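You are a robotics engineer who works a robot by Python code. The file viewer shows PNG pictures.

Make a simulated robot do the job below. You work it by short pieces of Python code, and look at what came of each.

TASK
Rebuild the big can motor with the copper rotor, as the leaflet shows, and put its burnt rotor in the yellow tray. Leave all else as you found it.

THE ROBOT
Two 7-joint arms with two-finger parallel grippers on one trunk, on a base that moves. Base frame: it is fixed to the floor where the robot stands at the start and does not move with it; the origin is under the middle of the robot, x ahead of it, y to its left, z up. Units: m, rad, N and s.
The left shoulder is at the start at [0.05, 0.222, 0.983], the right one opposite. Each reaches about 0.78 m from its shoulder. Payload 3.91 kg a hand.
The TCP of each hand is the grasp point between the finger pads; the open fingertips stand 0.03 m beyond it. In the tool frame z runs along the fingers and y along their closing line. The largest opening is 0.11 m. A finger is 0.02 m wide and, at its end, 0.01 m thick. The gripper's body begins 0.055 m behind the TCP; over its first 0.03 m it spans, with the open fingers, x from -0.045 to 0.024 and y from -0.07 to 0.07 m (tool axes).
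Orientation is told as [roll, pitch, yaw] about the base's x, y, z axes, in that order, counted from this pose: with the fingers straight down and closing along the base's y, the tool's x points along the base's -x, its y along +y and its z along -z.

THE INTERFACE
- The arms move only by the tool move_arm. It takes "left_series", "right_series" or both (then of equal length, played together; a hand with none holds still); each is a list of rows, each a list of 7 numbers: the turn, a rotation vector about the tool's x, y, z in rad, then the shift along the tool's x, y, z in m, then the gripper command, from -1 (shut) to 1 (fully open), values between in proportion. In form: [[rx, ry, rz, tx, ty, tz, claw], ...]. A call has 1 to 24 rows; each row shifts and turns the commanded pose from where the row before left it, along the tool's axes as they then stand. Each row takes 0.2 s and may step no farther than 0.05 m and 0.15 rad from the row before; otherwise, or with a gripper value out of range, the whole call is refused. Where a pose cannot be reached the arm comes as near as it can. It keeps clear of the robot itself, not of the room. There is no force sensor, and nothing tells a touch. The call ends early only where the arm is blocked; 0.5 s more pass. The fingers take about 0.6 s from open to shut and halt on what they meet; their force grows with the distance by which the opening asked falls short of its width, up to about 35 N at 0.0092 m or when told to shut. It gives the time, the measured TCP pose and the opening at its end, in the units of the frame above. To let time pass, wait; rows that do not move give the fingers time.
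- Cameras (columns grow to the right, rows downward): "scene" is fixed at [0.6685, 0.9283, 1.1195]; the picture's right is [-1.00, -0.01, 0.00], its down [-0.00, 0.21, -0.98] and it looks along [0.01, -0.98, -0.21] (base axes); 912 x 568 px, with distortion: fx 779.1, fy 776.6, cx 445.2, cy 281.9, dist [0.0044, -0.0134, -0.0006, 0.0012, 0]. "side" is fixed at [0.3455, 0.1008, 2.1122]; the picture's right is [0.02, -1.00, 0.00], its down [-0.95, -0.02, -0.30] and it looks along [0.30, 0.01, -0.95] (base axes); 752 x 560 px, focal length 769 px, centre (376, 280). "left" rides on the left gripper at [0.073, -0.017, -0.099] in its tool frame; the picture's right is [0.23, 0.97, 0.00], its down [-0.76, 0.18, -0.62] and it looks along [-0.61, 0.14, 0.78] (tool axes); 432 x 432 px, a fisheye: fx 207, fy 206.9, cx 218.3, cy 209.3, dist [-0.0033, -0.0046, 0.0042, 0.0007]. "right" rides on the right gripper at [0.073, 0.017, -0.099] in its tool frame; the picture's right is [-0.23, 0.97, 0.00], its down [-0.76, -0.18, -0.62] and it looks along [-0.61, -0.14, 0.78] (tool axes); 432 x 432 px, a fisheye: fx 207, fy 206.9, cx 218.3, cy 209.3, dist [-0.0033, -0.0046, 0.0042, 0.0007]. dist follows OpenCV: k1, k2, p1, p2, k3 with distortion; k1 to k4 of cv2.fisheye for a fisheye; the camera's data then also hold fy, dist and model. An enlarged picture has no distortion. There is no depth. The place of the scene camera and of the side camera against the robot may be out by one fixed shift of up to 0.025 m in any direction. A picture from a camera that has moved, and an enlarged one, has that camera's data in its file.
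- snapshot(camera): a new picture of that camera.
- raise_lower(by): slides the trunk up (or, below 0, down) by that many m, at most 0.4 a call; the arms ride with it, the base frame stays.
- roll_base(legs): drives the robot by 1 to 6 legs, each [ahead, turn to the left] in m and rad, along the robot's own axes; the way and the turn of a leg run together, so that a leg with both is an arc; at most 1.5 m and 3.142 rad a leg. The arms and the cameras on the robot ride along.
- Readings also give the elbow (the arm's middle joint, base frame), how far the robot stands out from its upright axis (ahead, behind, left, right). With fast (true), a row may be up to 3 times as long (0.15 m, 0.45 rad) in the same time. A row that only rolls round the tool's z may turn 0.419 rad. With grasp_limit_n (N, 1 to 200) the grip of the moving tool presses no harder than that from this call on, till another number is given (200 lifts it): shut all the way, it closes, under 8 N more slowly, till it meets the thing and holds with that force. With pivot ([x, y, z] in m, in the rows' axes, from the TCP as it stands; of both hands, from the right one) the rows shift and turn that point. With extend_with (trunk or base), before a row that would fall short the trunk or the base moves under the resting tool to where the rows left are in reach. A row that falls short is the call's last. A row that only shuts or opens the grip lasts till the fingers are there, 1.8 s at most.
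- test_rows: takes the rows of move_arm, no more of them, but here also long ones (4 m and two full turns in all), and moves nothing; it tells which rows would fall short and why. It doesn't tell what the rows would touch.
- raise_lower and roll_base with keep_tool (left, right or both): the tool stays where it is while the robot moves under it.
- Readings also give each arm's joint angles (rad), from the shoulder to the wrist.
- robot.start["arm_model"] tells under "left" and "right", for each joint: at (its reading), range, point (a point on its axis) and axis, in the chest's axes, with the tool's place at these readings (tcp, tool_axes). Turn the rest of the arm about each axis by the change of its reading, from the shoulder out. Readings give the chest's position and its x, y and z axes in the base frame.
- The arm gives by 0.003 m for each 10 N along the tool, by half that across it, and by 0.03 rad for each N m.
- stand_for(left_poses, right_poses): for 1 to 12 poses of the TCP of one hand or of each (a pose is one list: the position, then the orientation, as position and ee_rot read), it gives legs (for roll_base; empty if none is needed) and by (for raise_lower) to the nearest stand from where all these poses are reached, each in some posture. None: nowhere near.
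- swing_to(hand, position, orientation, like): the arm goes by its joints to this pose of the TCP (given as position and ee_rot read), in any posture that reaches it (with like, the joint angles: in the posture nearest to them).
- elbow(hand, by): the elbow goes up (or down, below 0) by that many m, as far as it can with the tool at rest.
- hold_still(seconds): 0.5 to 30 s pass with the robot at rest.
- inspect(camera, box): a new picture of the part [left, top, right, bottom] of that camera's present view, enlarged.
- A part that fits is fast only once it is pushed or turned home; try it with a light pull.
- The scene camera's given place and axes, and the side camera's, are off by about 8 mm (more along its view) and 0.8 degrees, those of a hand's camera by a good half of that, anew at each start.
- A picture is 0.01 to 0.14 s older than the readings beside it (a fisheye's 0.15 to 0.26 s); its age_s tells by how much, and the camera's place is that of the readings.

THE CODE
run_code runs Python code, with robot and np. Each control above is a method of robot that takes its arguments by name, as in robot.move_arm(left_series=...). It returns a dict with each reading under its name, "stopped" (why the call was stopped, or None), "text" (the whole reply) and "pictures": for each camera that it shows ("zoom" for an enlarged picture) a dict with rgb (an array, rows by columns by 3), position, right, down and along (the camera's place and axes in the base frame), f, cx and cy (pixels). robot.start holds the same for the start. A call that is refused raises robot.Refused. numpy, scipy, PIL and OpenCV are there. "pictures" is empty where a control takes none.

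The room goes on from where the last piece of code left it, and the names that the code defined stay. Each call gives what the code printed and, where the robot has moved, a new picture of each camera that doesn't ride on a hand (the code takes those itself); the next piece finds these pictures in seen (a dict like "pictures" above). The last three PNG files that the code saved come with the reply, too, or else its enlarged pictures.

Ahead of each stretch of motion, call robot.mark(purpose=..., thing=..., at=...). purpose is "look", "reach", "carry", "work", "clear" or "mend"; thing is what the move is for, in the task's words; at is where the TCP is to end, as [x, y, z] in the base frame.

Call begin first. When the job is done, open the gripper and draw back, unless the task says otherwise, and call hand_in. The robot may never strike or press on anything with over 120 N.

Request:
begin()

```text
The code runs in /workdir/runs/start0.
t: 0.0
left_position: [0.3424, 0.2119, 0.9946]
left_ee_rot: [0.0, 0.0, 0.002]
left_opening: 0.1099
left_joint angles: [1.906, 0.913, -1.244, 1.977, -1.11, 2.011, -1.937]
left_elbow: [0.236, 0.4457, 1.0533]
right_position: [0.3859, -0.1142, 1.0813]
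right_ee_rot: [-0.001, -0.001, -0.001]
right_opening: 0.1099
right_joint angles: [2.173, 0.49, -1.417, 1.497, -1.025, 2.011, -1.965]
right_elbow: [0.2712, -0.3432, 1.1406]
trunk travel left (down, up): [-0.225, 0.257]
robot x, y, heading: [0.0015, -0.0012, 0.001]
stands out: [0.432, 0.293, 0.514, 0.411]
chest position: [0.0017, -0.0001, 0.9831]
chest axes: [[1.0, 0.0, 0.0], [0.0, 1.0, 0.0], [0.0, 0.0, 1.0]]
at 0 s; pictures: scene, side
```

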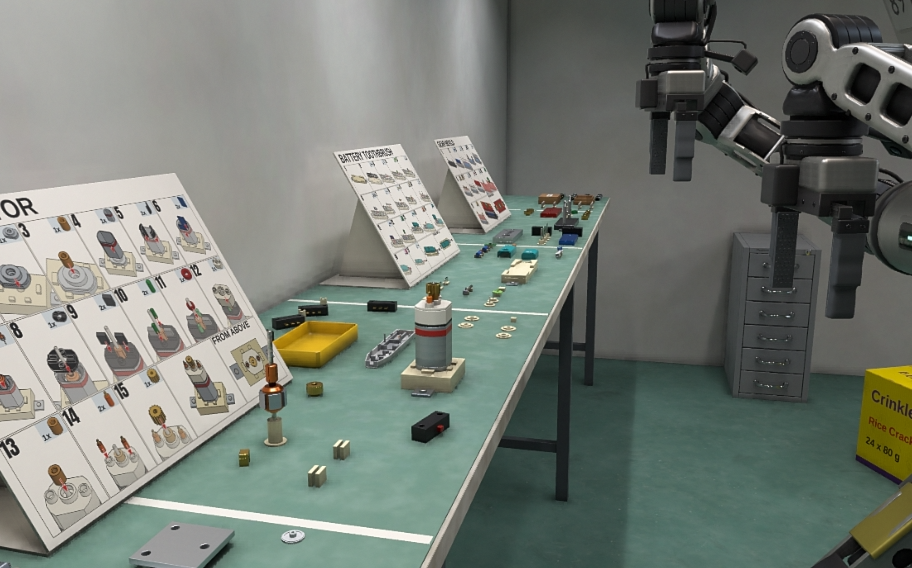

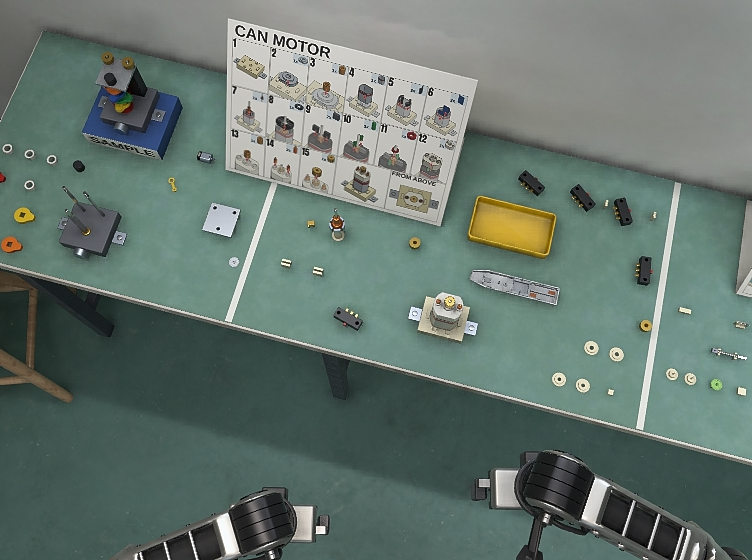

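```python
from PIL import Image
import cv2, json
print(robot.start.keys())
print(robot.start['arm_model'])
def z(cam, box, name):
    r = robot.inspect(camera=cam, box=box)
    p = r['pictures']['zoom']
    Image.fromarray(p['rgb']).save(name)
    print(name,p['rgb'].shape,{k:v for k,v in p.items() if k!='rgb'})
    return p
a=z('side',[220,10,485,230],'a.png')
b=z('scene',[0,160,300,560],'b.png')
c=z('scene',[220,260,500,500],'c.png')
```

```text
dict_keys(['stopped', 'text', 't', 'left_position', 'left_ee_rot', 'left_opening', 'left_joint angles', 'left_elbow', 'right_position', 'right_ee_rot', 'right_opening', 'right_joint angles', 'right_elbow', 'trunk travel left (down, up)', 'robot x, y, heading', 'stands out', 'chest position', 'chest axes', 'pictures', 'arm_model'])
{'left': {'at': [1.90625, 0.91351, -1.24512, 1.97711, -1.1109, 2.00992, -1.93732], 'range': [[-1.15192, 2.96706], [-0.40143, 2.56563], [-2.56563, 2.56563], [0.03491, 2.51327], [-2.86234, 2.86234], [-2.00713, 2.00713], [-3.00197, 3.00197]], 'point': [[0.05, 0.1578, 0.0], [0.05, 0.2222, 0.0], [0.1015, 0.2929, 0.018], [0.2338, 0.4462, 0.0708], [0.2791, 0.3784, 0.118], [0.3429, 0.213, 0.2012], [0.3429, 0.213, 0.1462]], 'axis': [[0.0, -1.0, 0.0], [-0.3292, 0.0, 0.9443], [-0.577, -0.7916, -0.2012], [0.5511, -0.1955, -0.8112], [-0.3258, 0.8446, -0.4249], [0.933, 0.3598, 0.0], [0.0002, -0.0003, 1.0]], 'slides': [False, False, False, False, False, False, False], 'tcp': [0.3429, 0.213, 0.0112], 'tool_axes': [[-1.0, -0.0016, 0.0002], [-0.0016, 1.0, 0.0003], [-0.0002, 0.0003, -1.0]]}, 'right': {'at': [2.17311, 0.49114, -1.41633, 1.49837, -1.02451, 2.00992, -1.96524], 'range': [[-1.15192, 2.96706], [-0.40143, 2.56563], [-2.56563, 2.56563], [0.03491, 2.51327], [-2.86234, 2.86234], [-2.00713, 2.00713], [-3.00197, 3.00197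]], 'point': [[0.05, -0.1578, 0.0], [0.05, -0.2222, 0.0], [0.1149, -0.2643, 0.0446], [0.2722, -0.3452, 0.1565], [0.3184, -0.2789, 0.2052], [0.3866, -0.1154, 0.2886], [0.3867, -0.1154, 0.2336]], 'axis': [[0.0, -1.0, 0.0], [0.5666, 0.0, -0.824], [0.7266, -0.4716, 0.4996], [-0.6196, -0.1356, 0.7731], [0.3487, 0.8349, 0.4259], [-0.9228, 0.3854, 0.0], [0.0003, 0.0007, -1.0]], 'slides': [False, False, False, False, False, False, False], 'tcp': [0.3867, -0.1153, 0.0986], 'tool_axes': [[-1.0, 0.0012, -0.0003], [0.0012, 1.0, 0.0007], [0.0003, 0.0007, -1.0]]}}
a.png (560, 752, 3) {'position': array([0.3455, 0.1008, 2.1122]), 'right': array([ 0.0248, -0.9997,  0.    ]), 'down': array([-0.9522, -0.0236, -0.3044]), 'along': array([ 0.3044,  0.0076, -0.9525]), 'f': 1958.2, 'cx': 435.8, 'cy': 687.3, 'age_s': 0.077}
b.png (572, 912, 3) {'position': array([0.6685, 0.9283, 1.1195]), 'right': array([-1.    , -0.0081,  0.    ]), 'down': array([-0.0017,  0.2143, -0.9768]), 'along': array([ 0.008 , -0.9767, -0.2143]), 'f': 1107.2, 'cx': 668.6, 'cy': 173.7, 'age_s': 0.079}
c.png (572, 912, 3) {'position': array([0.6685, 0.9283, 1.1195]), 'right': array([-1.    , -0.0081,  0.    ]), 'down': array([-0.0017,  0.2143, -0.9768]), 'along': array([ 0.008 , -0.9767, -0.2143]), 'f': 1848.0, 'cx': 658.4, 'cy': 52.0, 'age_s': 0.079}
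at 0 s; pictures: a.png, b.png, c.png
```

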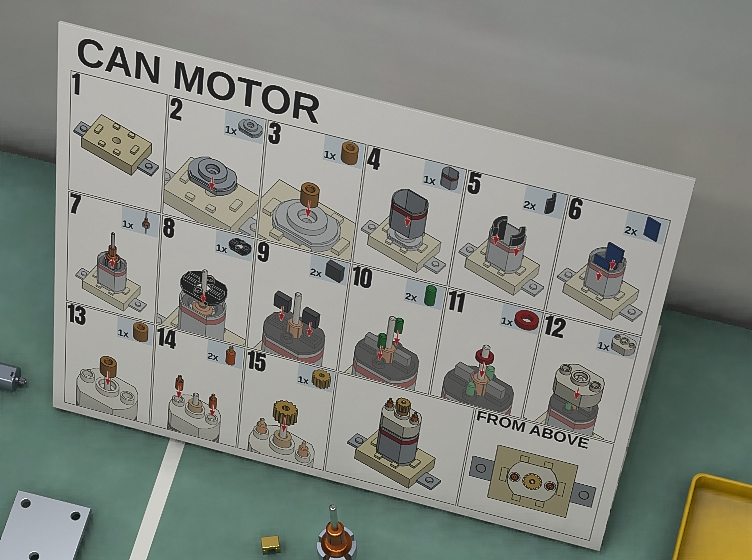

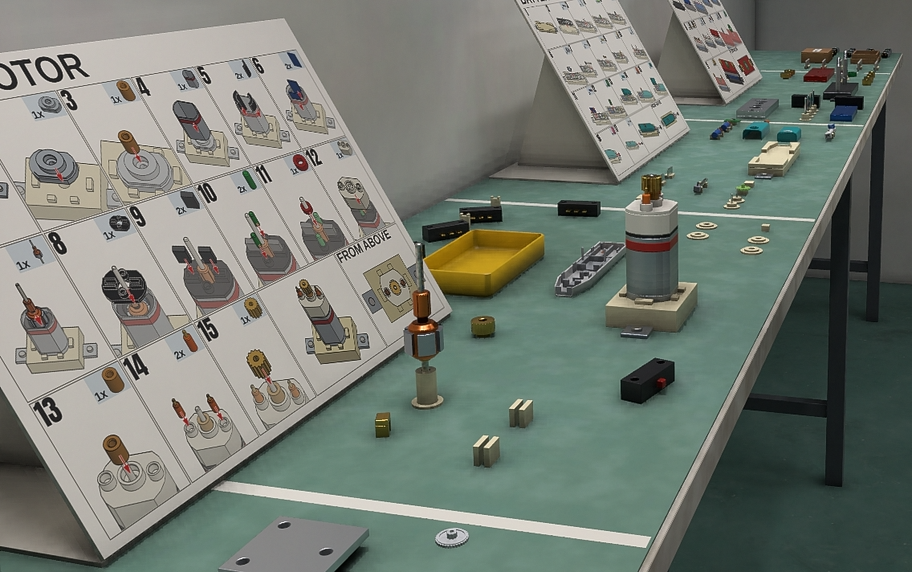

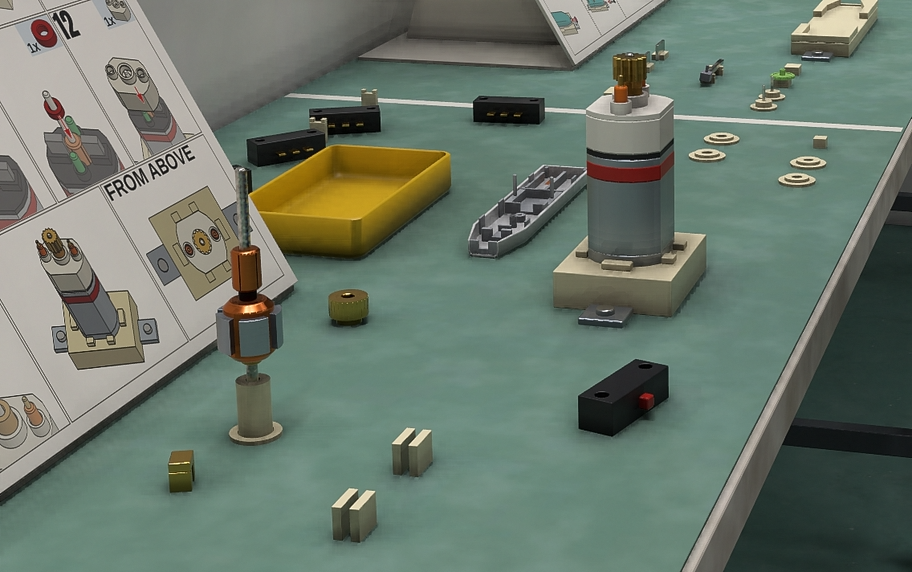

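```python
a=z('side',[228,32,353,126],'a.png')
b=z('side',[345,55,470,149],'b.png')
c=z('side',[226,85,351,179],'c.png')
```

```text
a.png (560, 752, 3) {'position': array([0.3455, 0.1008, 2.1122]), 'right': array([ 0.0248, -0.9997,  0.    ]), 'down': array([-0.9522, -0.0236, -0.3044]), 'along': array([ 0.3044,  0.0076, -0.9525]), 'f': 4583.0, 'cx': 885.4, 'cy': 1477.4, 'age_s': 0.077}
b.png (560, 752, 3) {'position': array([0.3455, 0.1008, 2.1122]), 'right': array([ 0.0248, -0.9997,  0.    ]), 'down': array([-0.9522, -0.0236, -0.3044]), 'along': array([ 0.3044,  0.0076, -0.9525]), 'f': 4583.0, 'cx': 188.3, 'cy': 1340.4, 'age_s': 0.077}
c.png (560, 752, 3) {'position': array([0.3455, 0.1008, 2.1122]), 'right': array([ 0.0248, -0.9997,  0.    ]), 'down': array([-0.9522, -0.0236, -0.3044]), 'along': array([ 0.3044,  0.0076, -0.9525]), 'f': 4583.0, 'cx': 897.3, 'cy': 1161.7, 'age_s': 0.077}
at 0 s; pictures: a.png, b.png, c.png
```

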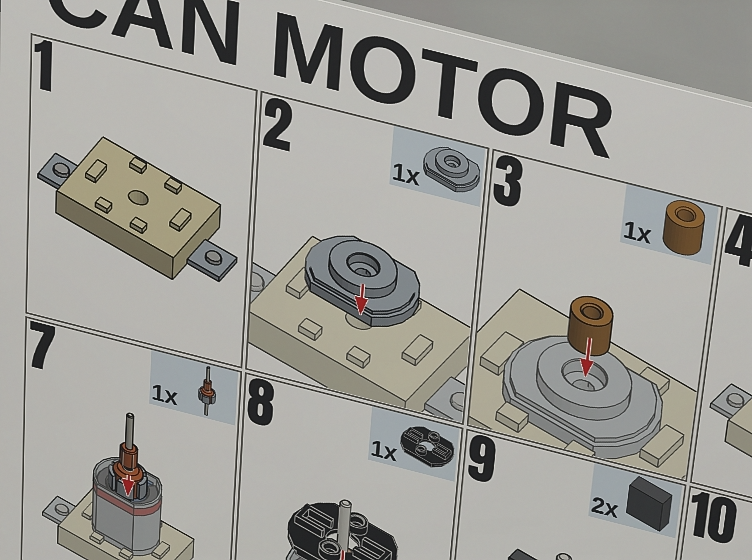

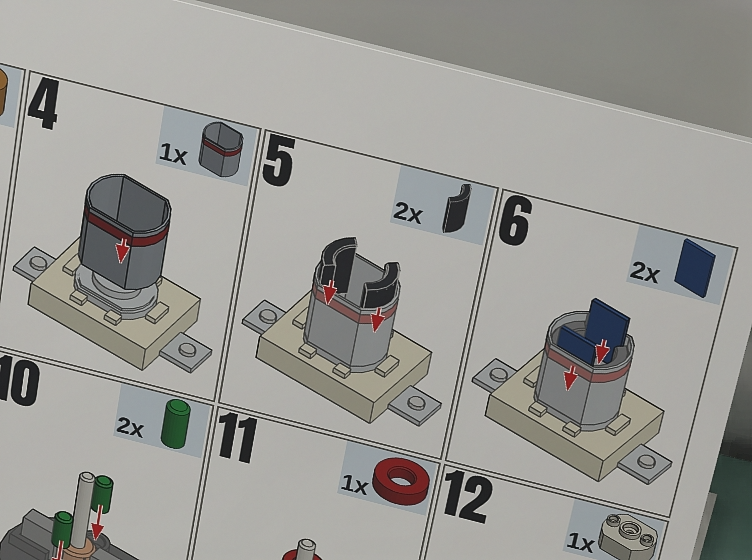

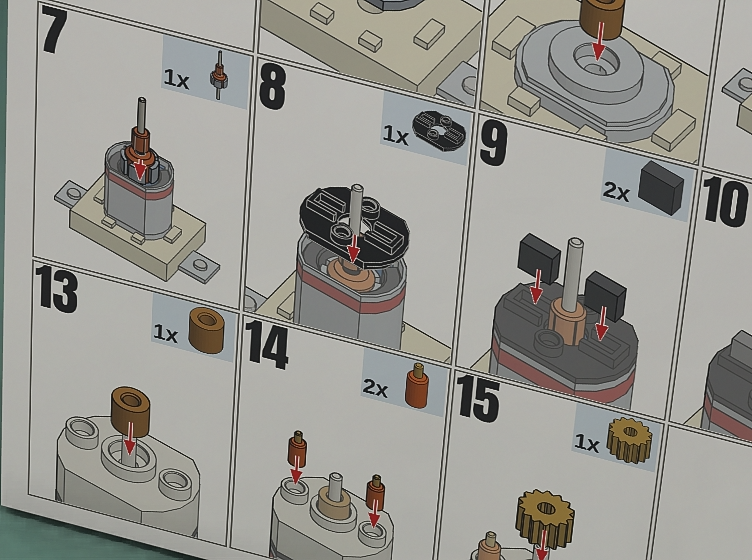

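```python
a=z('side',[335,110,460,204],'a.png')
b=z('side',[222,125,347,219],'b.png')
c=z('side',[330,140,455,234],'c.png')
```

```text
a.png (560, 752, 3) {'position': array([0.3455, 0.1008, 2.1122]), 'right': array([ 0.0248, -0.9997,  0.    ]), 'down': array([-0.9522, -0.0236, -0.3044]), 'along': array([ 0.3044,  0.0076, -0.9525]), 'f': 4583.0, 'cx': 247.9, 'cy': 1012.8, 'age_s': 0.077}
b.png (560, 752, 3) {'position': array([0.3455, 0.1008, 2.1122]), 'right': array([ 0.0248, -0.9997,  0.    ]), 'down': array([-0.9522, -0.0236, -0.3044]), 'along': array([ 0.3044,  0.0076, -0.9525]), 'f': 4583.0, 'cx': 921.1, 'cy': 923.4, 'age_s': 0.077}
c.png (560, 752, 3) {'position': array([0.3455, 0.1008, 2.1122]), 'right': array([ 0.0248, -0.9997,  0.    ]), 'down': array([-0.9522, -0.0236, -0.3044]), 'along': array([ 0.3044,  0.0076, -0.9525]), 'f': 4583.0, 'cx': 277.7, 'cy': 834.0, 'age_s': 0.077}
at 0 s; pictures: a.png, b.png, c.png
```

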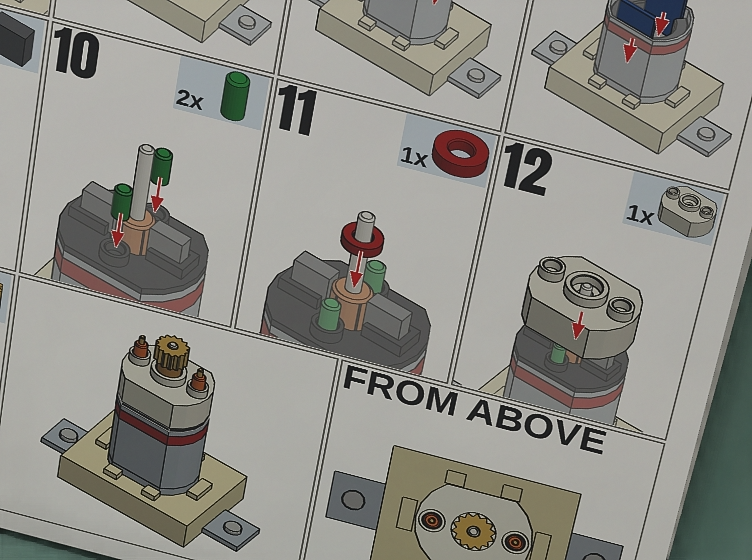

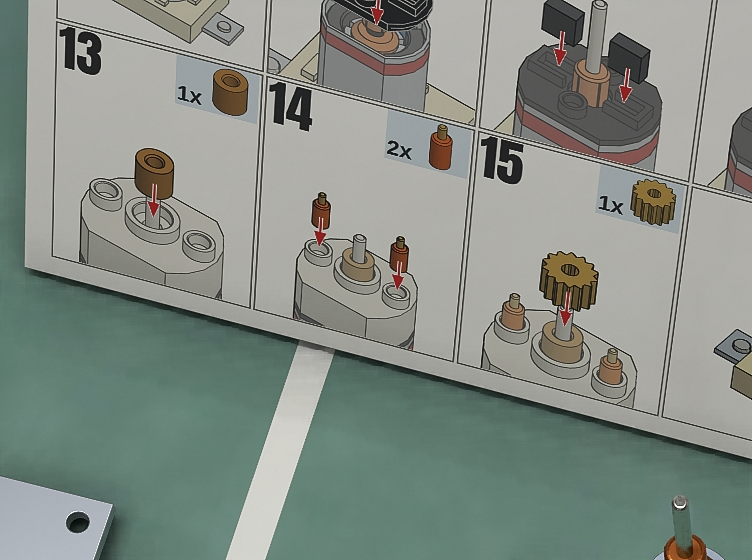

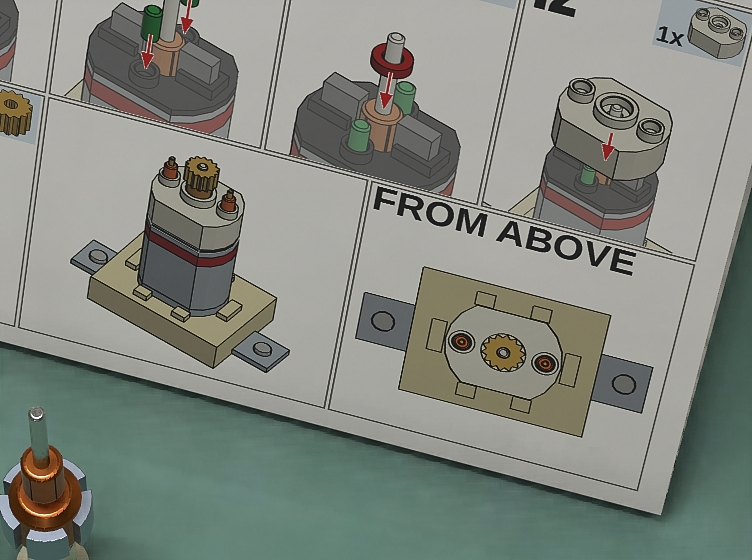

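```python
a=z('side',[385,265,510,359],'a.png')
b=z('scene',[358,275,510,370],'b.png')
c=z('side',[270,195,395,289],'c.png')
```

```text
a.png (560, 752, 3) {'position': array([0.3455, 0.1008, 2.1122]), 'right': array([ 0.0248, -0.9997,  0.    ]), 'down': array([-0.9522, -0.0236, -0.3044]), 'along': array([ 0.3044,  0.0076, -0.9525]), 'f': 4583.0, 'cx': -50.0, 'cy': 89.4, 'age_s': 0.077}
b.png (572, 912, 3) {'position': array([0.6685, 0.9283, 1.1195]), 'right': array([-1.    , -0.0081,  0.    ]), 'down': array([-0.0017,  0.2143, -0.9768]), 'along': array([ 0.008 , -0.9767, -0.2143]), 'f': 4670.6, 'cx': 523.2, 'cy': 41.6, 'age_s': 0.079}
c.png (560, 752, 3) {'position': array([0.3455, 0.1008, 2.1122]), 'right': array([ 0.0248, -0.9997,  0.    ]), 'down': array([-0.9522, -0.0236, -0.3044]), 'along': array([ 0.3044,  0.0076, -0.9525]), 'f': 4583.0, 'cx': 635.1, 'cy': 506.4, 'age_s': 0.077}
at 0 s; pictures: a.png, b.png, c.png
```

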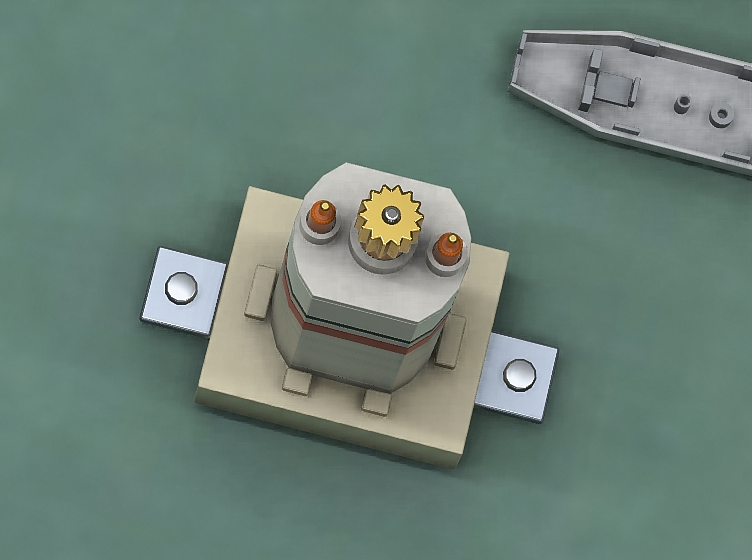

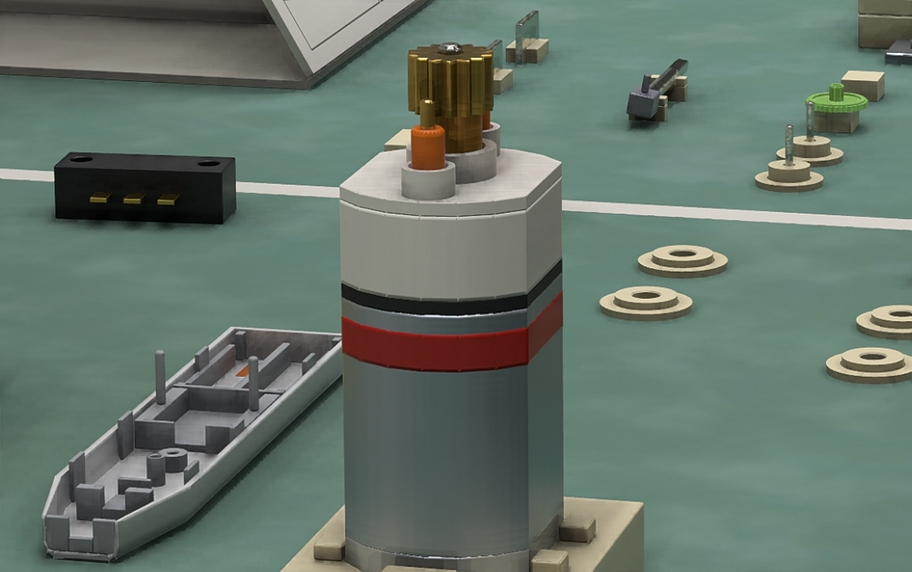

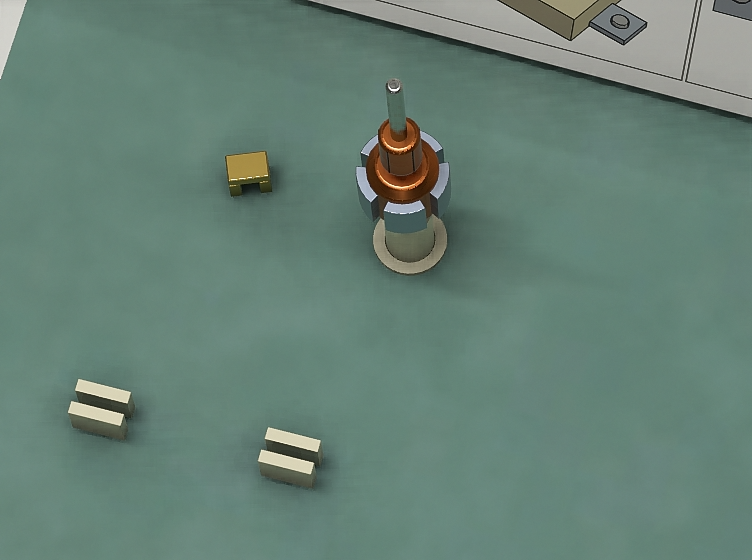

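```python
a=z('side',[540,310,665,404],'a.png')
b=z('side',[220,160,690,440],'b.png')
c=z('scene',[215,320,367,500],'c.png')
```

```text
a.png (560, 752, 3) {'position': array([0.3455, 0.1008, 2.1122]), 'right': array([ 0.0248, -0.9997,  0.    ]), 'down': array([-0.9522, -0.0236, -0.3044]), 'along': array([ 0.3044,  0.0076, -0.9525]), 'f': 4583.0, 'cx': -973.4, 'cy': -178.7, 'age_s': 0.077}
b.png (560, 752, 3) {'position': array([0.3455, 0.1008, 2.1122]), 'right': array([ 0.0248, -0.9997,  0.    ]), 'down': array([-0.9522, -0.0236, -0.3044]), 'along': array([ 0.3044,  0.0076, -0.9525]), 'f': 1230.9, 'cx': 249.6, 'cy': 248.0, 'age_s': 0.077}
c.png (572, 912, 3) {'position': array([0.6685, 0.9283, 1.1195]), 'right': array([-1.    , -0.0081,  0.    ]), 'down': array([-0.0017,  0.2143, -0.9768]), 'along': array([ 0.008 , -0.9767, -0.2143]), 'f': 2463.8, 'cx': 944.1, 'cy': -121.2, 'age_s': 0.079}
at 0 s; pictures: a.png, b.png, c.png
```

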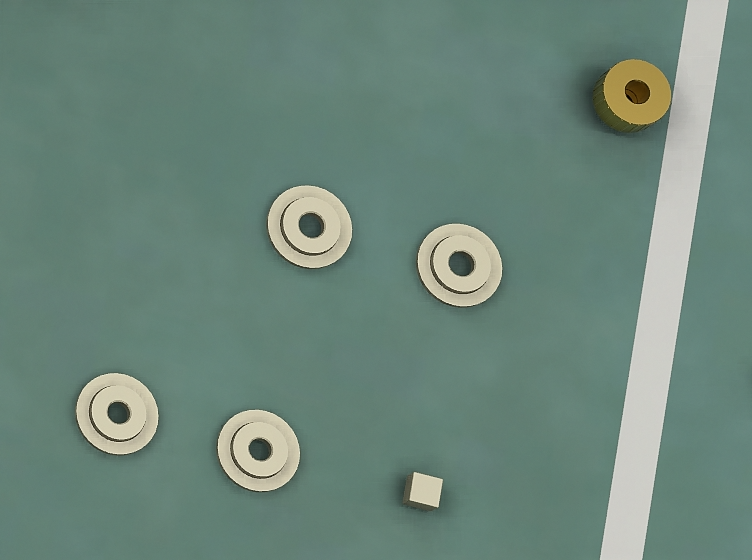

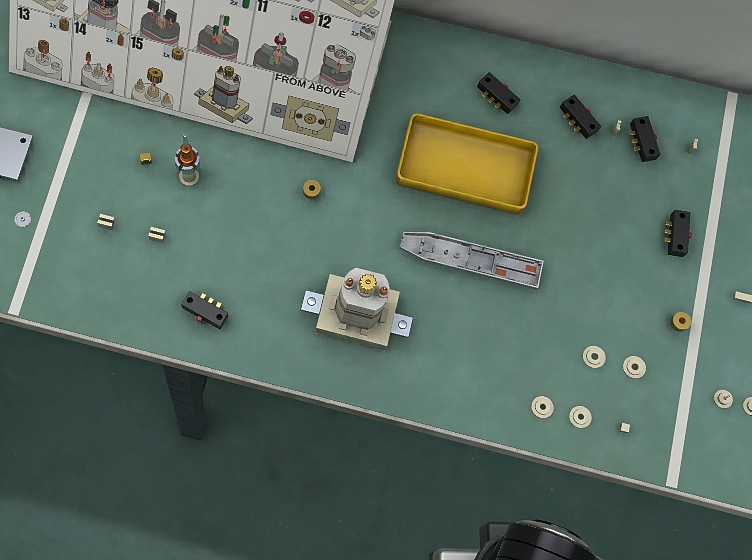

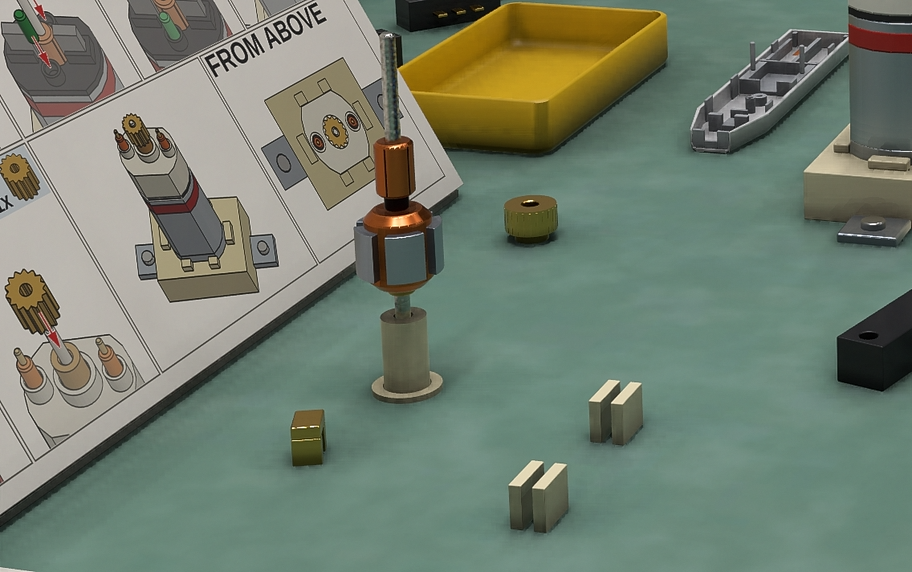

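```python
np.set_printoptions(precision=4,suppress=True)
S0=robot.start['pictures']
for k in S0: print(k,{a:b for a,b in S0[k].items() if a!='rgb'})
def ray(p,uv):
    d=np.array(p['right'])*(uv[0]-p['cx'])/p['f']+np.array(p['down'])*(uv[1]-p['cy'])/p.get('fy',p['f'])+np.array(p['along'])
    return np.array(p['position'],float),d/np.linalg.norm(d)
def tri(*rs):
    A=np.zeros((3,3));b=np.zeros(3)
    for o,d in rs:
        M=np.eye(3)-np.outer(d,d);A+=M;b+=M@o
    x=np.linalg.solve(A,b)
    return x,[float(np.linalg.norm((np.eye(3)-np.outer(d,d))@(x-o))) for o,d in rs]
def onz(r,zz):
    o,d=r;return o+d*(zz-o[2])/d[2]
def proj(p,X):
    v=np.array(X)-p['position'];w=v@p['along']
    return np.array([p['cx']+p['f']*(v@p['right'])/w,p['cy']+p.get('fy',p['f'])*(v@p['down'])/w])
def mk(cam,f,cx,cy):
    q={k:S0[cam][k] for k in('position','right','down','along')};q.update(f=f,cx=cx,cy=cy);return q
sm=mk('side',4583,-50,89.4); cm=mk('scene',4670.6,523.2,41.6)
sr=mk('side',4583,635.1,506.4); cr=mk('scene',2463.8,944.1,-121.2)
cc=mk('scene',1848,658.4,52); sb=mk('side',1230.9,249.6,248); ss=mk('side',4583,-973.4,-178.7)
print('shaft top',tri(ray(sm,(391,214)),ray(cm,(450,47))))
print('term L',tri(ray(sm,(325,206)),ray(cm,(428,101))))
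print('rotor top',tri(ray(sr,(394,86)),ray(cr,(388,35))))
print('rotor stand',tri(ray(sr,(410,240)),ray(cr,(407,383))))
print('screw L',tri(ray(sm,(181,287)),ray(cc,(605,311))))
print('stand1',tri(ray(ss,(311,225)),ray(cc,(707,152))))
print('stand4',tri(ray(ss,(260,449)),ray(cc,(808,159))))
print('stand3',tri(ray(ss,(119,412)),ray(cc,(798,177))))
print('knob',tri(ray(sb,(312,188)),ray(cc,(348,295))))
```

```text
scene {'position': array([0.6685, 0.9283, 1.1195]), 'right': array([-1.    , -0.0081,  0.    ]), 'down': array([-0.0017,  0.2143, -0.9768]), 'along': array([ 0.008 , -0.9767, -0.2143]), 'f': 779.1, 'cx': 445.2, 'cy': 281.9, 'fy': 776.6, 'dist': array([ 0.0044, -0.0134, -0.0006,  0.0012,  0.    ]), 'model': 'radial', 'age_s': 0.079}
right {'position': array([ 0.3139, -0.0982,  1.1798]), 'right': array([0.2284, 0.9736, 0.0038]), 'down': array([ 0.7613, -0.181 ,  0.6226]), 'along': array([ 0.6069, -0.1393, -0.7825]), 'f': 207.0, 'cx': 218.3, 'cy': 209.3, 'fy': 206.9, 'dist': array([-0.0033, -0.0046,  0.0042,  0.0007]), 'model': 'fisheye', 'age_s': 0.226}
left {'position': array([0.2673, 0.1974, 1.0941]), 'right': array([-0.2288,  0.9735,  0.0018]), 'down': array([0.761 , 0.1777, 0.6239]), 'along': array([ 0.607 ,  0.1441, -0.7814]), 'f': 207.0, 'cx': 218.3, 'cy': 209.3, 'fy': 206.9, 'dist': array([-0.0033, -0.0046,  0.0042,  0.0007]), 'model': 'fisheye', 'age_s': 0.21}
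side {'position': array([0.3455, 0.1008, 2.1122]), 'right': array([ 0.0248, -0.9997,  0.    ]), 'down': array([-0.9522, -0.0236, -0.3044]), 'along': array([ 0.3044,  0.0076, -0.9525]), 'f': 769.3, 'cx': 376.0, 'cy': 280.0, 'age_s': 0.077}
shaft top (array([ 0.6936, -0.0104,  0.9131]), [0.002414688573684715, 0.002414688573684526])
term L (array([0.6976, 0.007 , 0.9057]), [0.0023743619628518522, 0.002374361962852016])
rotor top (array([0.8522, 0.1818, 0.9059]), [0.002482493253247255, 0.0024824932532473798])
rotor stand (array([0.851 , 0.1829, 0.7885]), [0.001989602165131194, 0.0019896021651310556])
screw L (array([0.7051, 0.041 , 0.7909]), [0.0023465443855137207, 0.0023465443855134956])
stand1 (array([ 0.6492, -0.2697,  0.7889]), [0.0036179084199116068, 0.003617908419911557])
stand4 (array([ 0.5825, -0.2507,  0.7894]), [0.003341180484650718, 0.003341180484650752])
stand3 (array([ 0.5921, -0.2104,  0.7888]), [0.00368931097679596, 0.003689310976796166])
knob (array([0.8355, 0.042 , 0.7997]), [0.002674141771484052, 0.0026741417714841115])
at 0 s; pictures: none, as the robot has not moved
```

```python
l=robot.snapshot(camera='left')['pictures']['left']; r=robot.snapshot(camera='right')['pictures']['right']
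Image.fromarray(np.hstack([l['rgb'],r['rgb']])).resize((1728,864),Image.LANCZOS).save('a.png')
b=z('scene',[600,60,752,200],'b.png')
c=z('scene',[740,160,892,330],'c.png')
```

```text
b.png (572, 912, 3) {'position': array([0.6685, 0.9283, 1.1195]), 'right': array([-1.    , -0.0081,  0.    ]), 'down': array([-0.0017,  0.2143, -0.9768]), 'along': array([ 0.008 , -0.9767, -0.2143]), 'f': 3171.6, 'cx': -481.8, 'cy': 905.0, 'age_s': 0.079}
c.png (572, 912, 3) {'position': array([0.6685, 0.9283, 1.1195]), 'right': array([-1.    , -0.0081,  0.    ]), 'down': array([-0.0017,  0.2143, -0.9768]), 'along': array([ 0.008 , -0.9767, -0.2143]), 'f': 2613.4, 'cx': -666.4, 'cy': 409.3, 'age_s': 0.079}
at 0 s; pictures: a.png, b.png, c.png
```

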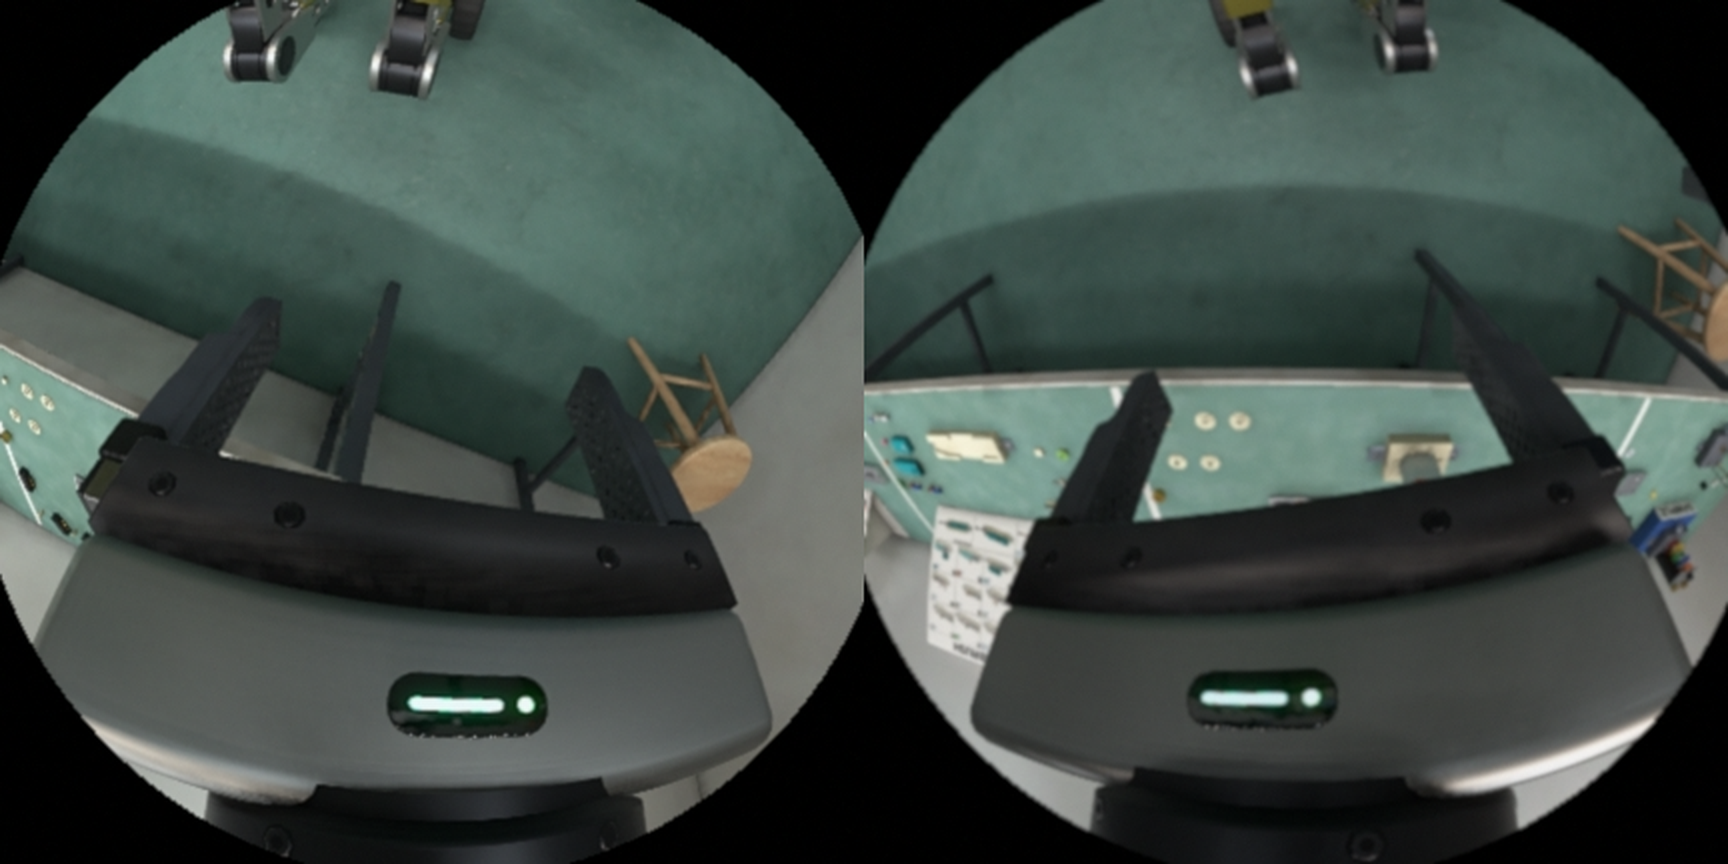

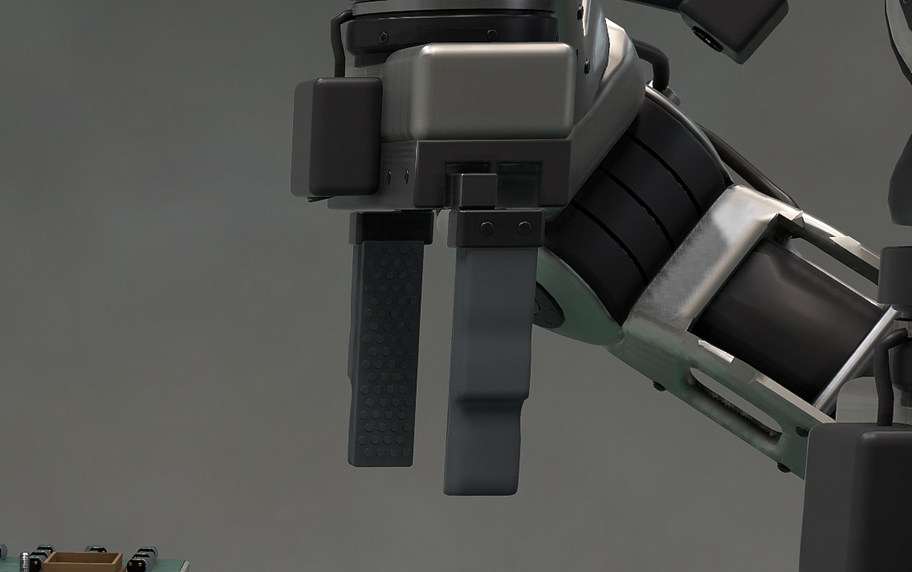

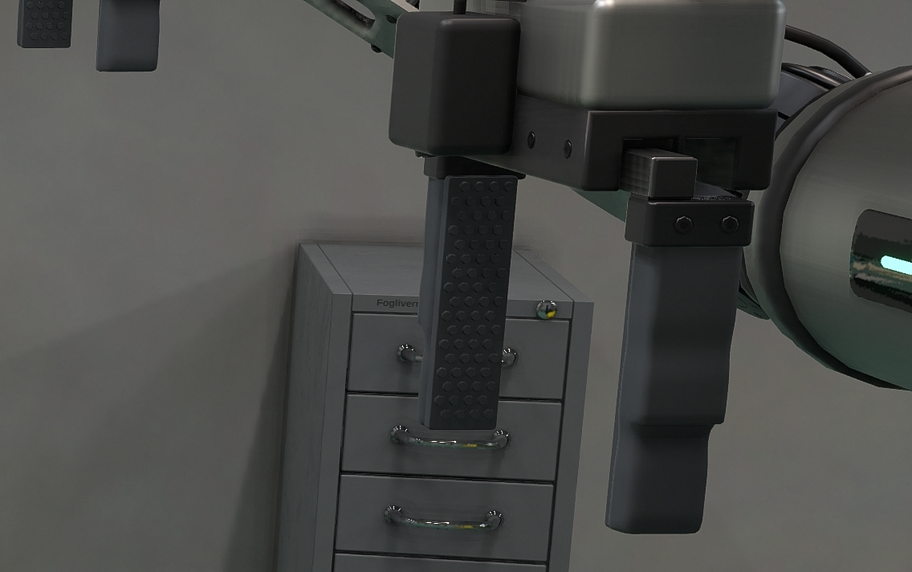

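```python
from scipy.spatial.transform import Rotation as Rot
from scipy.optimize import least_squares
sd=S0['side']; ZT=0.785
for n,uv,zz in [('edge1',(0,268),ZT),('edge2',(752,461),ZT),('legfoot',(337,398),0),('tray a',(477,196),ZT+.025),('tray b',(557,213),ZT+.025),('tray c',(549,254),ZT+.025),('tray d',(469,236),ZT+.025),('leaf a',(226,170),ZT),('leaf b',(440,225),ZT),('switch',(348,318),ZT+.015),('hull a',(471,276),ZT+.01),('hull b',(559,296),ZT+.01),('slot1',(286,263),ZT+.012),('slot2',(318,271),ZT+.012),('cube',(611,392),ZT+.008)]:
    print(n,onz(ray(sd,uv),zz))
A_=onz(ray(sm,(181,287)),0.791);B_=onz(ray(sm,(520,375)),0.791);print(A_,B_,(A_+B_)/2,np.degrees(np.arctan2(*(A_-B_)[:2])))
A_=onz(ray(sm,(325,206)),0.9057);B_=onz(ray(sm,(453,239)),0.9057);print(A_,B_,(A_+B_)/2,np.degrees(np.arctan2(*(A_-B_)[:2])))
def fishray(p,uv):
    x=(uv[0]-p['cx'])/p['f'];y=(uv[1]-p['cy'])/p['fy'];td=np.hypot(x,y);t=td;k=p['dist']
    for _ in range(10): t=td/(1+k[0]*t**2+k[1]*t**4+k[2]*t**6+k[3]*t**8)
    d=np.array(p['right'])*x/td*np.sin(t)+np.array(p['down'])*y/td*np.sin(t)+np.array(p['along'])*np.cos(t)
    return np.array(p['position']),d
for uv in [(260/2,80/2),(400/2,96/2)]: print('foot',onz(fishray(l,uv),0.05))
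print('leg',onz(fishray(l,(393/2,285/2)),0.0),onz(fishray(r,((1420-864)/2,253/2)),0.0))
AM=robot.start['arm_model']
R0=np.diag([-1.,1,-1])
def Rof(rpy): return Rot.from_euler('xyz',rpy).as_matrix()@R0
def fk(h,q):
    m=AM[h];R=np.eye(3);t=np.zeros(3);pts=[]
    for i in range(7):
        a=np.array(m['axis'][i]);a=a/np.linalg.norm(a);p=np.array(m['point'][i])
        pts.append(R@p+t)
        Ri=Rot.from_rotvec(a*(q[i]-m['at'][i])).as_matrix()
        t=R@(p-Ri@p)+t;R=R@Ri
    return R@np.array(m['tcp'])+t,R@np.array(m['tool_axes']).T,pts
print(robot.stand_for(right_poses=[[0.694,-0.01,0.93,0,0,1.35],[0.851,0.183,0.91,0,0,1.35],[0.865,-0.14,0.85,0,0,1.35]])['text'])
print(robot.stand_for(left_poses=[[0.694,-0.01,0.93,0,0,-1.79],[0.851,0.183,0.91,0,0,-1.79],[0.865,-0.14,0.85,0,0,-1.79]])['text'])
```

```text
edge1 [0.7756 0.7962 0.785 ]
edge2 [ 0.4654 -0.5298  0.785 ]
legfoot [0.6776 0.2163 0.    ]
tray a [ 0.9286 -0.0707  0.81  ]
tray b [ 0.8984 -0.2164  0.81  ]
tray c [ 0.8184 -0.1983  0.81  ]
tray d [ 0.8494 -0.055   0.81  ]
leaf a [0.9817 0.4014 0.785 ]
leaf b [ 0.8796 -0.0046  0.785 ]
switch [0.6933 0.1589 0.8   ]
hull a [ 0.7783 -0.0595  0.795 ]
hull b [ 0.7446 -0.2161  0.795 ]
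slot1 [0.794  0.2747 0.797 ]
slot2 [0.7802 0.2162 0.797 ]
cube [ 0.5749 -0.2978  0.793 ]
[0.7075 0.0409 0.791 ] [ 0.683 -0.06   0.791] [ 0.6953 -0.0095  0.791 ] 13.684391475372632
[0.7001 0.0068 0.9057] [ 0.6915 -0.0282  0.9057] [ 0.6958 -0.0107  0.9057] 13.703203175486347
foot [ 0.1646 -0.259   0.05  ]
foot [0.174  0.0911 0.05  ]
leg [0.6827 0.1728 0.    ] [0.7019 0.1775 0.    ]
legs: [[0.0, 0.464], [0.3354, 0.0], [0.0, 0.059]]
by: 0.0
legs: [[0.0, -0.541], [0.4373, 0.0], [0.0, 0.541]]
by: 0.1
at 0 s; pictures: scene, side
```

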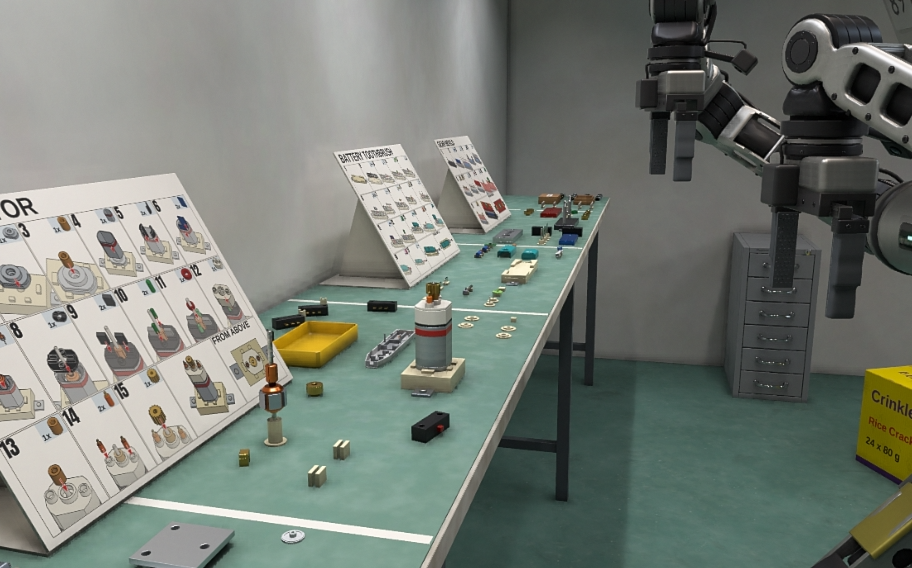

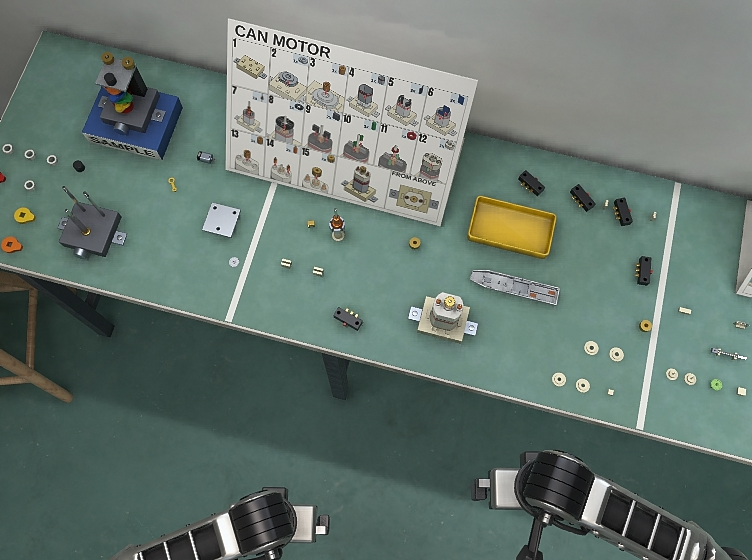

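```python
YAW=np.radians(-13.7)
def Rz(a): return Rot.from_rotvec([0,0,a]).as_matrix()
def Rtool(yaw,tilt=0): return Rz(yaw)@R0@Rot.from_rotvec([0,tilt,0]).as_matrix()
def ik(h,p,R,q0=None):
    rg=np.array(AM[h]['range']);mid=rg.mean(1);half=(rg[:,1]-rg[:,0])/2
    q0=np.clip(np.array(AM[h]['at']) if q0 is None else q0,rg[:,0]+.01,rg[:,1]-.01)
    def f(q):
        t,Rq,_=fk(h,q)
        return np.r_[(t-p)*300,Rot.from_matrix(Rq@R.T).as_rotvec()*60,((q-mid)/half)**3*0.3]
    s=least_squares(f,q0,bounds=(rg[:,0],rg[:,1]))
    return s.x,np.linalg.norm(s.fun[:3])/300,np.minimum(s.x-rg[:,0],rg[:,1]-s.x).min()
yR=YAW-np.pi/2;yL=YAW+np.pi/2
tests=[('right','motor',[.694,-.01,.93],yR,0),('right','motorhi',[.694,-.01,1.0],yR,0),('right','motor t+',[.694,-.0,1.0],yR,0.45),('right','motor t-',[.694,-.02,1.0],yR,-0.45),('right','park',[.63,-.12,.815],yR,0),
('right','tray+',[.865,-.16,.83],yR,0.8),('right','tray-',[.865,-.16,.83],yR,-0.8),('left','rotor',[.851,.183,.9],yL,0),('left','rotorhi',[.851,.183,1.0],yL,0),('left','motorhi',[.694,-.01,1.0],yL,0),('right','rotor',[.851,.183,.9],yR,0)]
print(Rtool(yR,0.8)[:,2])
for bx,by,hd,up in [(0.31,0,0,0.1),(0.31,0,0,0.2),(0.33,0.05,0.2,0.15)]:
    print('--',bx,by,hd,up)
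    for h,n,p,yw,tl in tests:
        pc=Rz(-hd)@(np.array(p)-[bx,by,0.983+up]);q,e,m=ik(h,pc,Rtool(yw-hd,tl))
        print(h,n,np.round(q,2),round(e,4),round(m,2),'elb',np.round(Rz(hd)@fk(h,q)[2][3]+[bx,by,0.983+up],2))
```

```text
[ 0.1699  0.6969 -0.6967]
-- 0.31 0 0 0.1
right motor [ 1.87  0.29 -1.78  1.79 -1.31  1.4   0.11] 0.0 0.61 elb [ 0.64 -0.29  1.16]
right motorhi [ 2.04  0.29 -1.76  1.73 -1.13  1.47  0.04] 0.0 0.54 elb [ 0.62 -0.29  1.21]
right motor t+ [ 1.8   0.55 -1.52  1.98 -1.37  1.2   0.11] 0.0 0.54 elb [ 0.62 -0.36  1.14]
right motor t- [ 2.15 -0.01 -1.97  1.47 -0.96  1.74 -0.07] 0.0 0.27 elb [ 0.61 -0.2   1.24]
right park [ 1.5   0.71 -1.8   2.21 -1.78  1.38  0.19] 0.0 0.3 elb [ 0.6  -0.4   1.06]
right tray+ [ 1.12  0.75 -1.23  1.28 -1.21  1.02 -1.06] 0.0 0.99 elb [ 0.57 -0.41  0.99]
right tray- [ 1.41 -0.18 -1.92  0.34 -1.9   1.88 -0.83] 0.0 0.13 elb [ 0.64 -0.15  1.03]
left rotor [ 1.7   0.54 -1.77  1.29 -1.43  1.48 -1.08] 0.0 0.53 elb [0.62 0.36 1.11]
left rotorhi [ 1.93  0.5  -1.84  1.21 -1.24  1.6  -1.13] 0.0 0.4 elb [0.61 0.35 1.17]
left motorhi [ 2.04  0.22 -1.75  1.68 -1.12  1.46 -0.42] 0.0 0.54 elb [0.62 0.27 1.21]
right rotor [ 1.58 -0.4  -1.57  0.55 -1.57  1.42 -0.38] 0.0334 0.0 elb [ 0.63 -0.09  1.09]
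-- 0.31 0 0 0.2
right motor [ 1.59  0.29 -1.8   1.78 -1.6   1.35  0.16] 0.0 0.66 elb [ 0.65 -0.29  1.18]
right motorhi [ 1.79  0.29 -1.79  1.8  -1.4   1.38  0.13] 0.0 0.63 elb [ 0.64 -0.29  1.24]
right motor t+ [ 1.52  0.56 -1.56  2.02 -1.68  1.13  0.14] 0.0 0.49 elb [ 0.62 -0.36  1.17]
right motor t- [ 1.89 -0.   -1.98  1.52 -1.18  1.65  0.05] 0.0 0.36 elb [ 0.65 -0.2   1.27]
right park [ 1.17  0.68 -1.78  2.05 -2.07  1.33  0.13] 0.0 0.47 elb [ 0.58 -0.39  1.08]
right tray+ [ 0.94  0.62 -1.18  1.05 -1.21  0.95 -1.3 ] 0.0 1.02 elb [ 0.57 -0.38  1.04]
right tray- [ 1.2  -0.26 -1.84  0.14 -2.07  1.66 -0.84] 0.0134 0.1 elb [ 0.62 -0.13  1.08]
left rotor [ 1.46  0.52 -1.7   1.23 -1.6   1.36 -1.09] 0.0 0.64 elb [0.63 0.35 1.15]
left rotorhi [ 1.7   0.54 -1.77  1.29 -1.43  1.48 -1.08] 0.0 0.53 elb [0.62 0.36 1.21]
left motorhi [ 1.79  0.23 -1.78  1.75 -1.39  1.38 -0.33] 0.0 0.63 elb [0.65 0.27 1.24]
right rotor [ 1.37 -0.4  -1.57  0.52 -1.74  1.28 -0.39] 0.0373 0.0 elb [ 0.62 -0.09  1.13]
-- 0.33 0.05 0.2 0.15
right motor [ 1.72  0.74 -1.78  2.17 -1.54  1.42  0.28] 0.0 0.34 elb [ 0.69 -0.3   1.16]
right motorhi [ 1.94  0.74 -1.77  2.15 -1.31  1.47  0.24] 0.0 0.36 elb [ 0.67 -0.3   1.21]
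right motor t+ [ 1.6   1.03 -1.44  2.34 -1.54  1.23  0.19] 0.0 0.17 elb [ 0.64 -0.36  1.14]
right motor t- [ 2.1   0.42 -2.03  1.94 -1.09  1.65  0.19] 0.0 0.36 elb [ 0.68 -0.21  1.27]
right park [ 1.01  1.19 -1.55  2.41 -2.09  1.4   0.14] 0.0 0.1 elb [ 0.58 -0.4   1.06]
right tray+ [ 0.73  1.14 -1.    1.46 -1.09  0.91 -1.24] 0.0 1.06 elb [ 0.57 -0.4   1.04]
right tray- [ 1.51  0.41 -2.12  1.1  -1.69  1.77 -0.42] 0.0 0.24 elb [ 0.72 -0.2   1.1 ]
left rotor [ 1.57  0.13 -1.73  1.05 -1.49  1.43 -1.09] 0.0 0.53 elb [0.62 0.36 1.13]
left rotorhi [ 1.79  0.12 -1.77  1.04 -1.29  1.53 -1.12] 0.0 0.47 elb [0.62 0.35 1.19]
left motorhi [ 1.89 -0.16 -1.7   1.46 -1.23  1.44 -0.44] 0.0 0.24 elb [0.62 0.27 1.22]
right rotor [ 1.54 -0.05 -1.7   0.86 -1.51  1.45 -0.22] 0.0 0.35 elb [ 0.71 -0.06  1.12]
at 0 s; pictures: none, as the robot has not moved
```

```python
import pickle
def zq(cam,box):
    return robot.inspect(camera=cam,box=[float(v) for v in box])['pictures']['zoom']
REF={}
REF['side_motor']=zq('side',[385,265,510,359]);REF['side_rotor']=zq('side',[270,195,395,289]);REF['side_tray']=zq('side',[450,180,575,274]);REF['side_hull']=zq('side',[455,245,580,339]);REF['side_stands']=zq('side',[540,310,665,404]);REF['side_sw']=zq('side',[300,270,425,364]);REF['side_bay']=zq('side',[220,160,690,440])
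REF['scene_top']=zq('scene',[358,275,510,370]);REF['scene_low']=zq('scene',[358,320,510,415]);REF['scene_rotor_hi']=zq('scene',[200,322,352,417]);REF['scene_rotor_lo']=zq('scene',[200,365,352,460])
pickle.dump(REF,open('ref.pkl','wb'))
robot.mark(purpose='reach',thing='can motor',at=[0.734,-0.002,1.231])
r=robot.raise_lower(by=0.15);print(r['text'])
r=robot.roll_base(legs=[[0.33,0.2]]);print(r['text'])
Image.fromarray(REF['scene_low']['rgb']).save('a.png');Image.fromarray(np.vstack([REF['scene_rotor_hi']['rgb'],REF['scene_rotor_lo']['rgb']])).save('b.png')
```

```text
t: 2.4
left_position: [0.3428, 0.2134, 1.143]
left_ee_rot: [0.0, 0.0, 0.002]
left_opening: 0.1099
left_joint angles: [1.904, 0.915, -1.244, 1.977, -1.112, 2.009, -1.937]
left_elbow: [0.2342, 0.4467, 1.2037]
right_position: [0.3869, -0.1151, 1.2306]
right_ee_rot: [-0.001, -0.001, -0.001]
right_opening: 0.1099
right_joint angles: [2.171, 0.49, -1.414, 1.499, -1.026, 2.011, -1.963]
right_elbow: [0.2719, -0.3443, 1.2893]
trunk travel left (down, up): [-0.375, 0.107]
robot x, y, heading: [0.0015, -0.0012, 0.001]
stands out: [0.432, 0.293, 0.514, 0.411]
chest position: [-0.0003, -0.0008, 1.1326]
chest axes: [[1.0, 0.0, -0.0001], [0.0, 1.0, 0.0], [0.0001, 0.0, 1.0]]
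t: 4.8
left_position: [0.6142, 0.3096, 1.144]
left_ee_rot: [0.001, 0.0, 0.205]
left_opening: 0.1099
left_joint angles: [1.906, 0.913, -1.244, 1.976, -1.112, 2.011, -1.937]
left_elbow: [0.4594, 0.5159, 1.2032]
right_position: [0.7224, -0.0033, 1.2322]
right_ee_rot: [0.0, 0.0, 0.2]
right_opening: 0.1099
right_joint angles: [2.171, 0.49, -1.414, 1.497, -1.025, 2.012, -1.963]
right_elbow: [0.6551, -0.2508, 1.2914]
trunk travel left (down, up): [-0.375, 0.108]
robot x, y, heading: [0.3189, 0.0305, 0.202]
stands out: [0.432, 0.293, 0.514, 0.411]
chest position: [0.3215, 0.031, 1.1327]
chest axes: [[0.9797, 0.2005, -0.0004], [-0.2005, 0.9797, -0.0001], [0.0003, 0.0002, 1.0]]
at 5 s; pictures: scene, side, a.png, b.png
```

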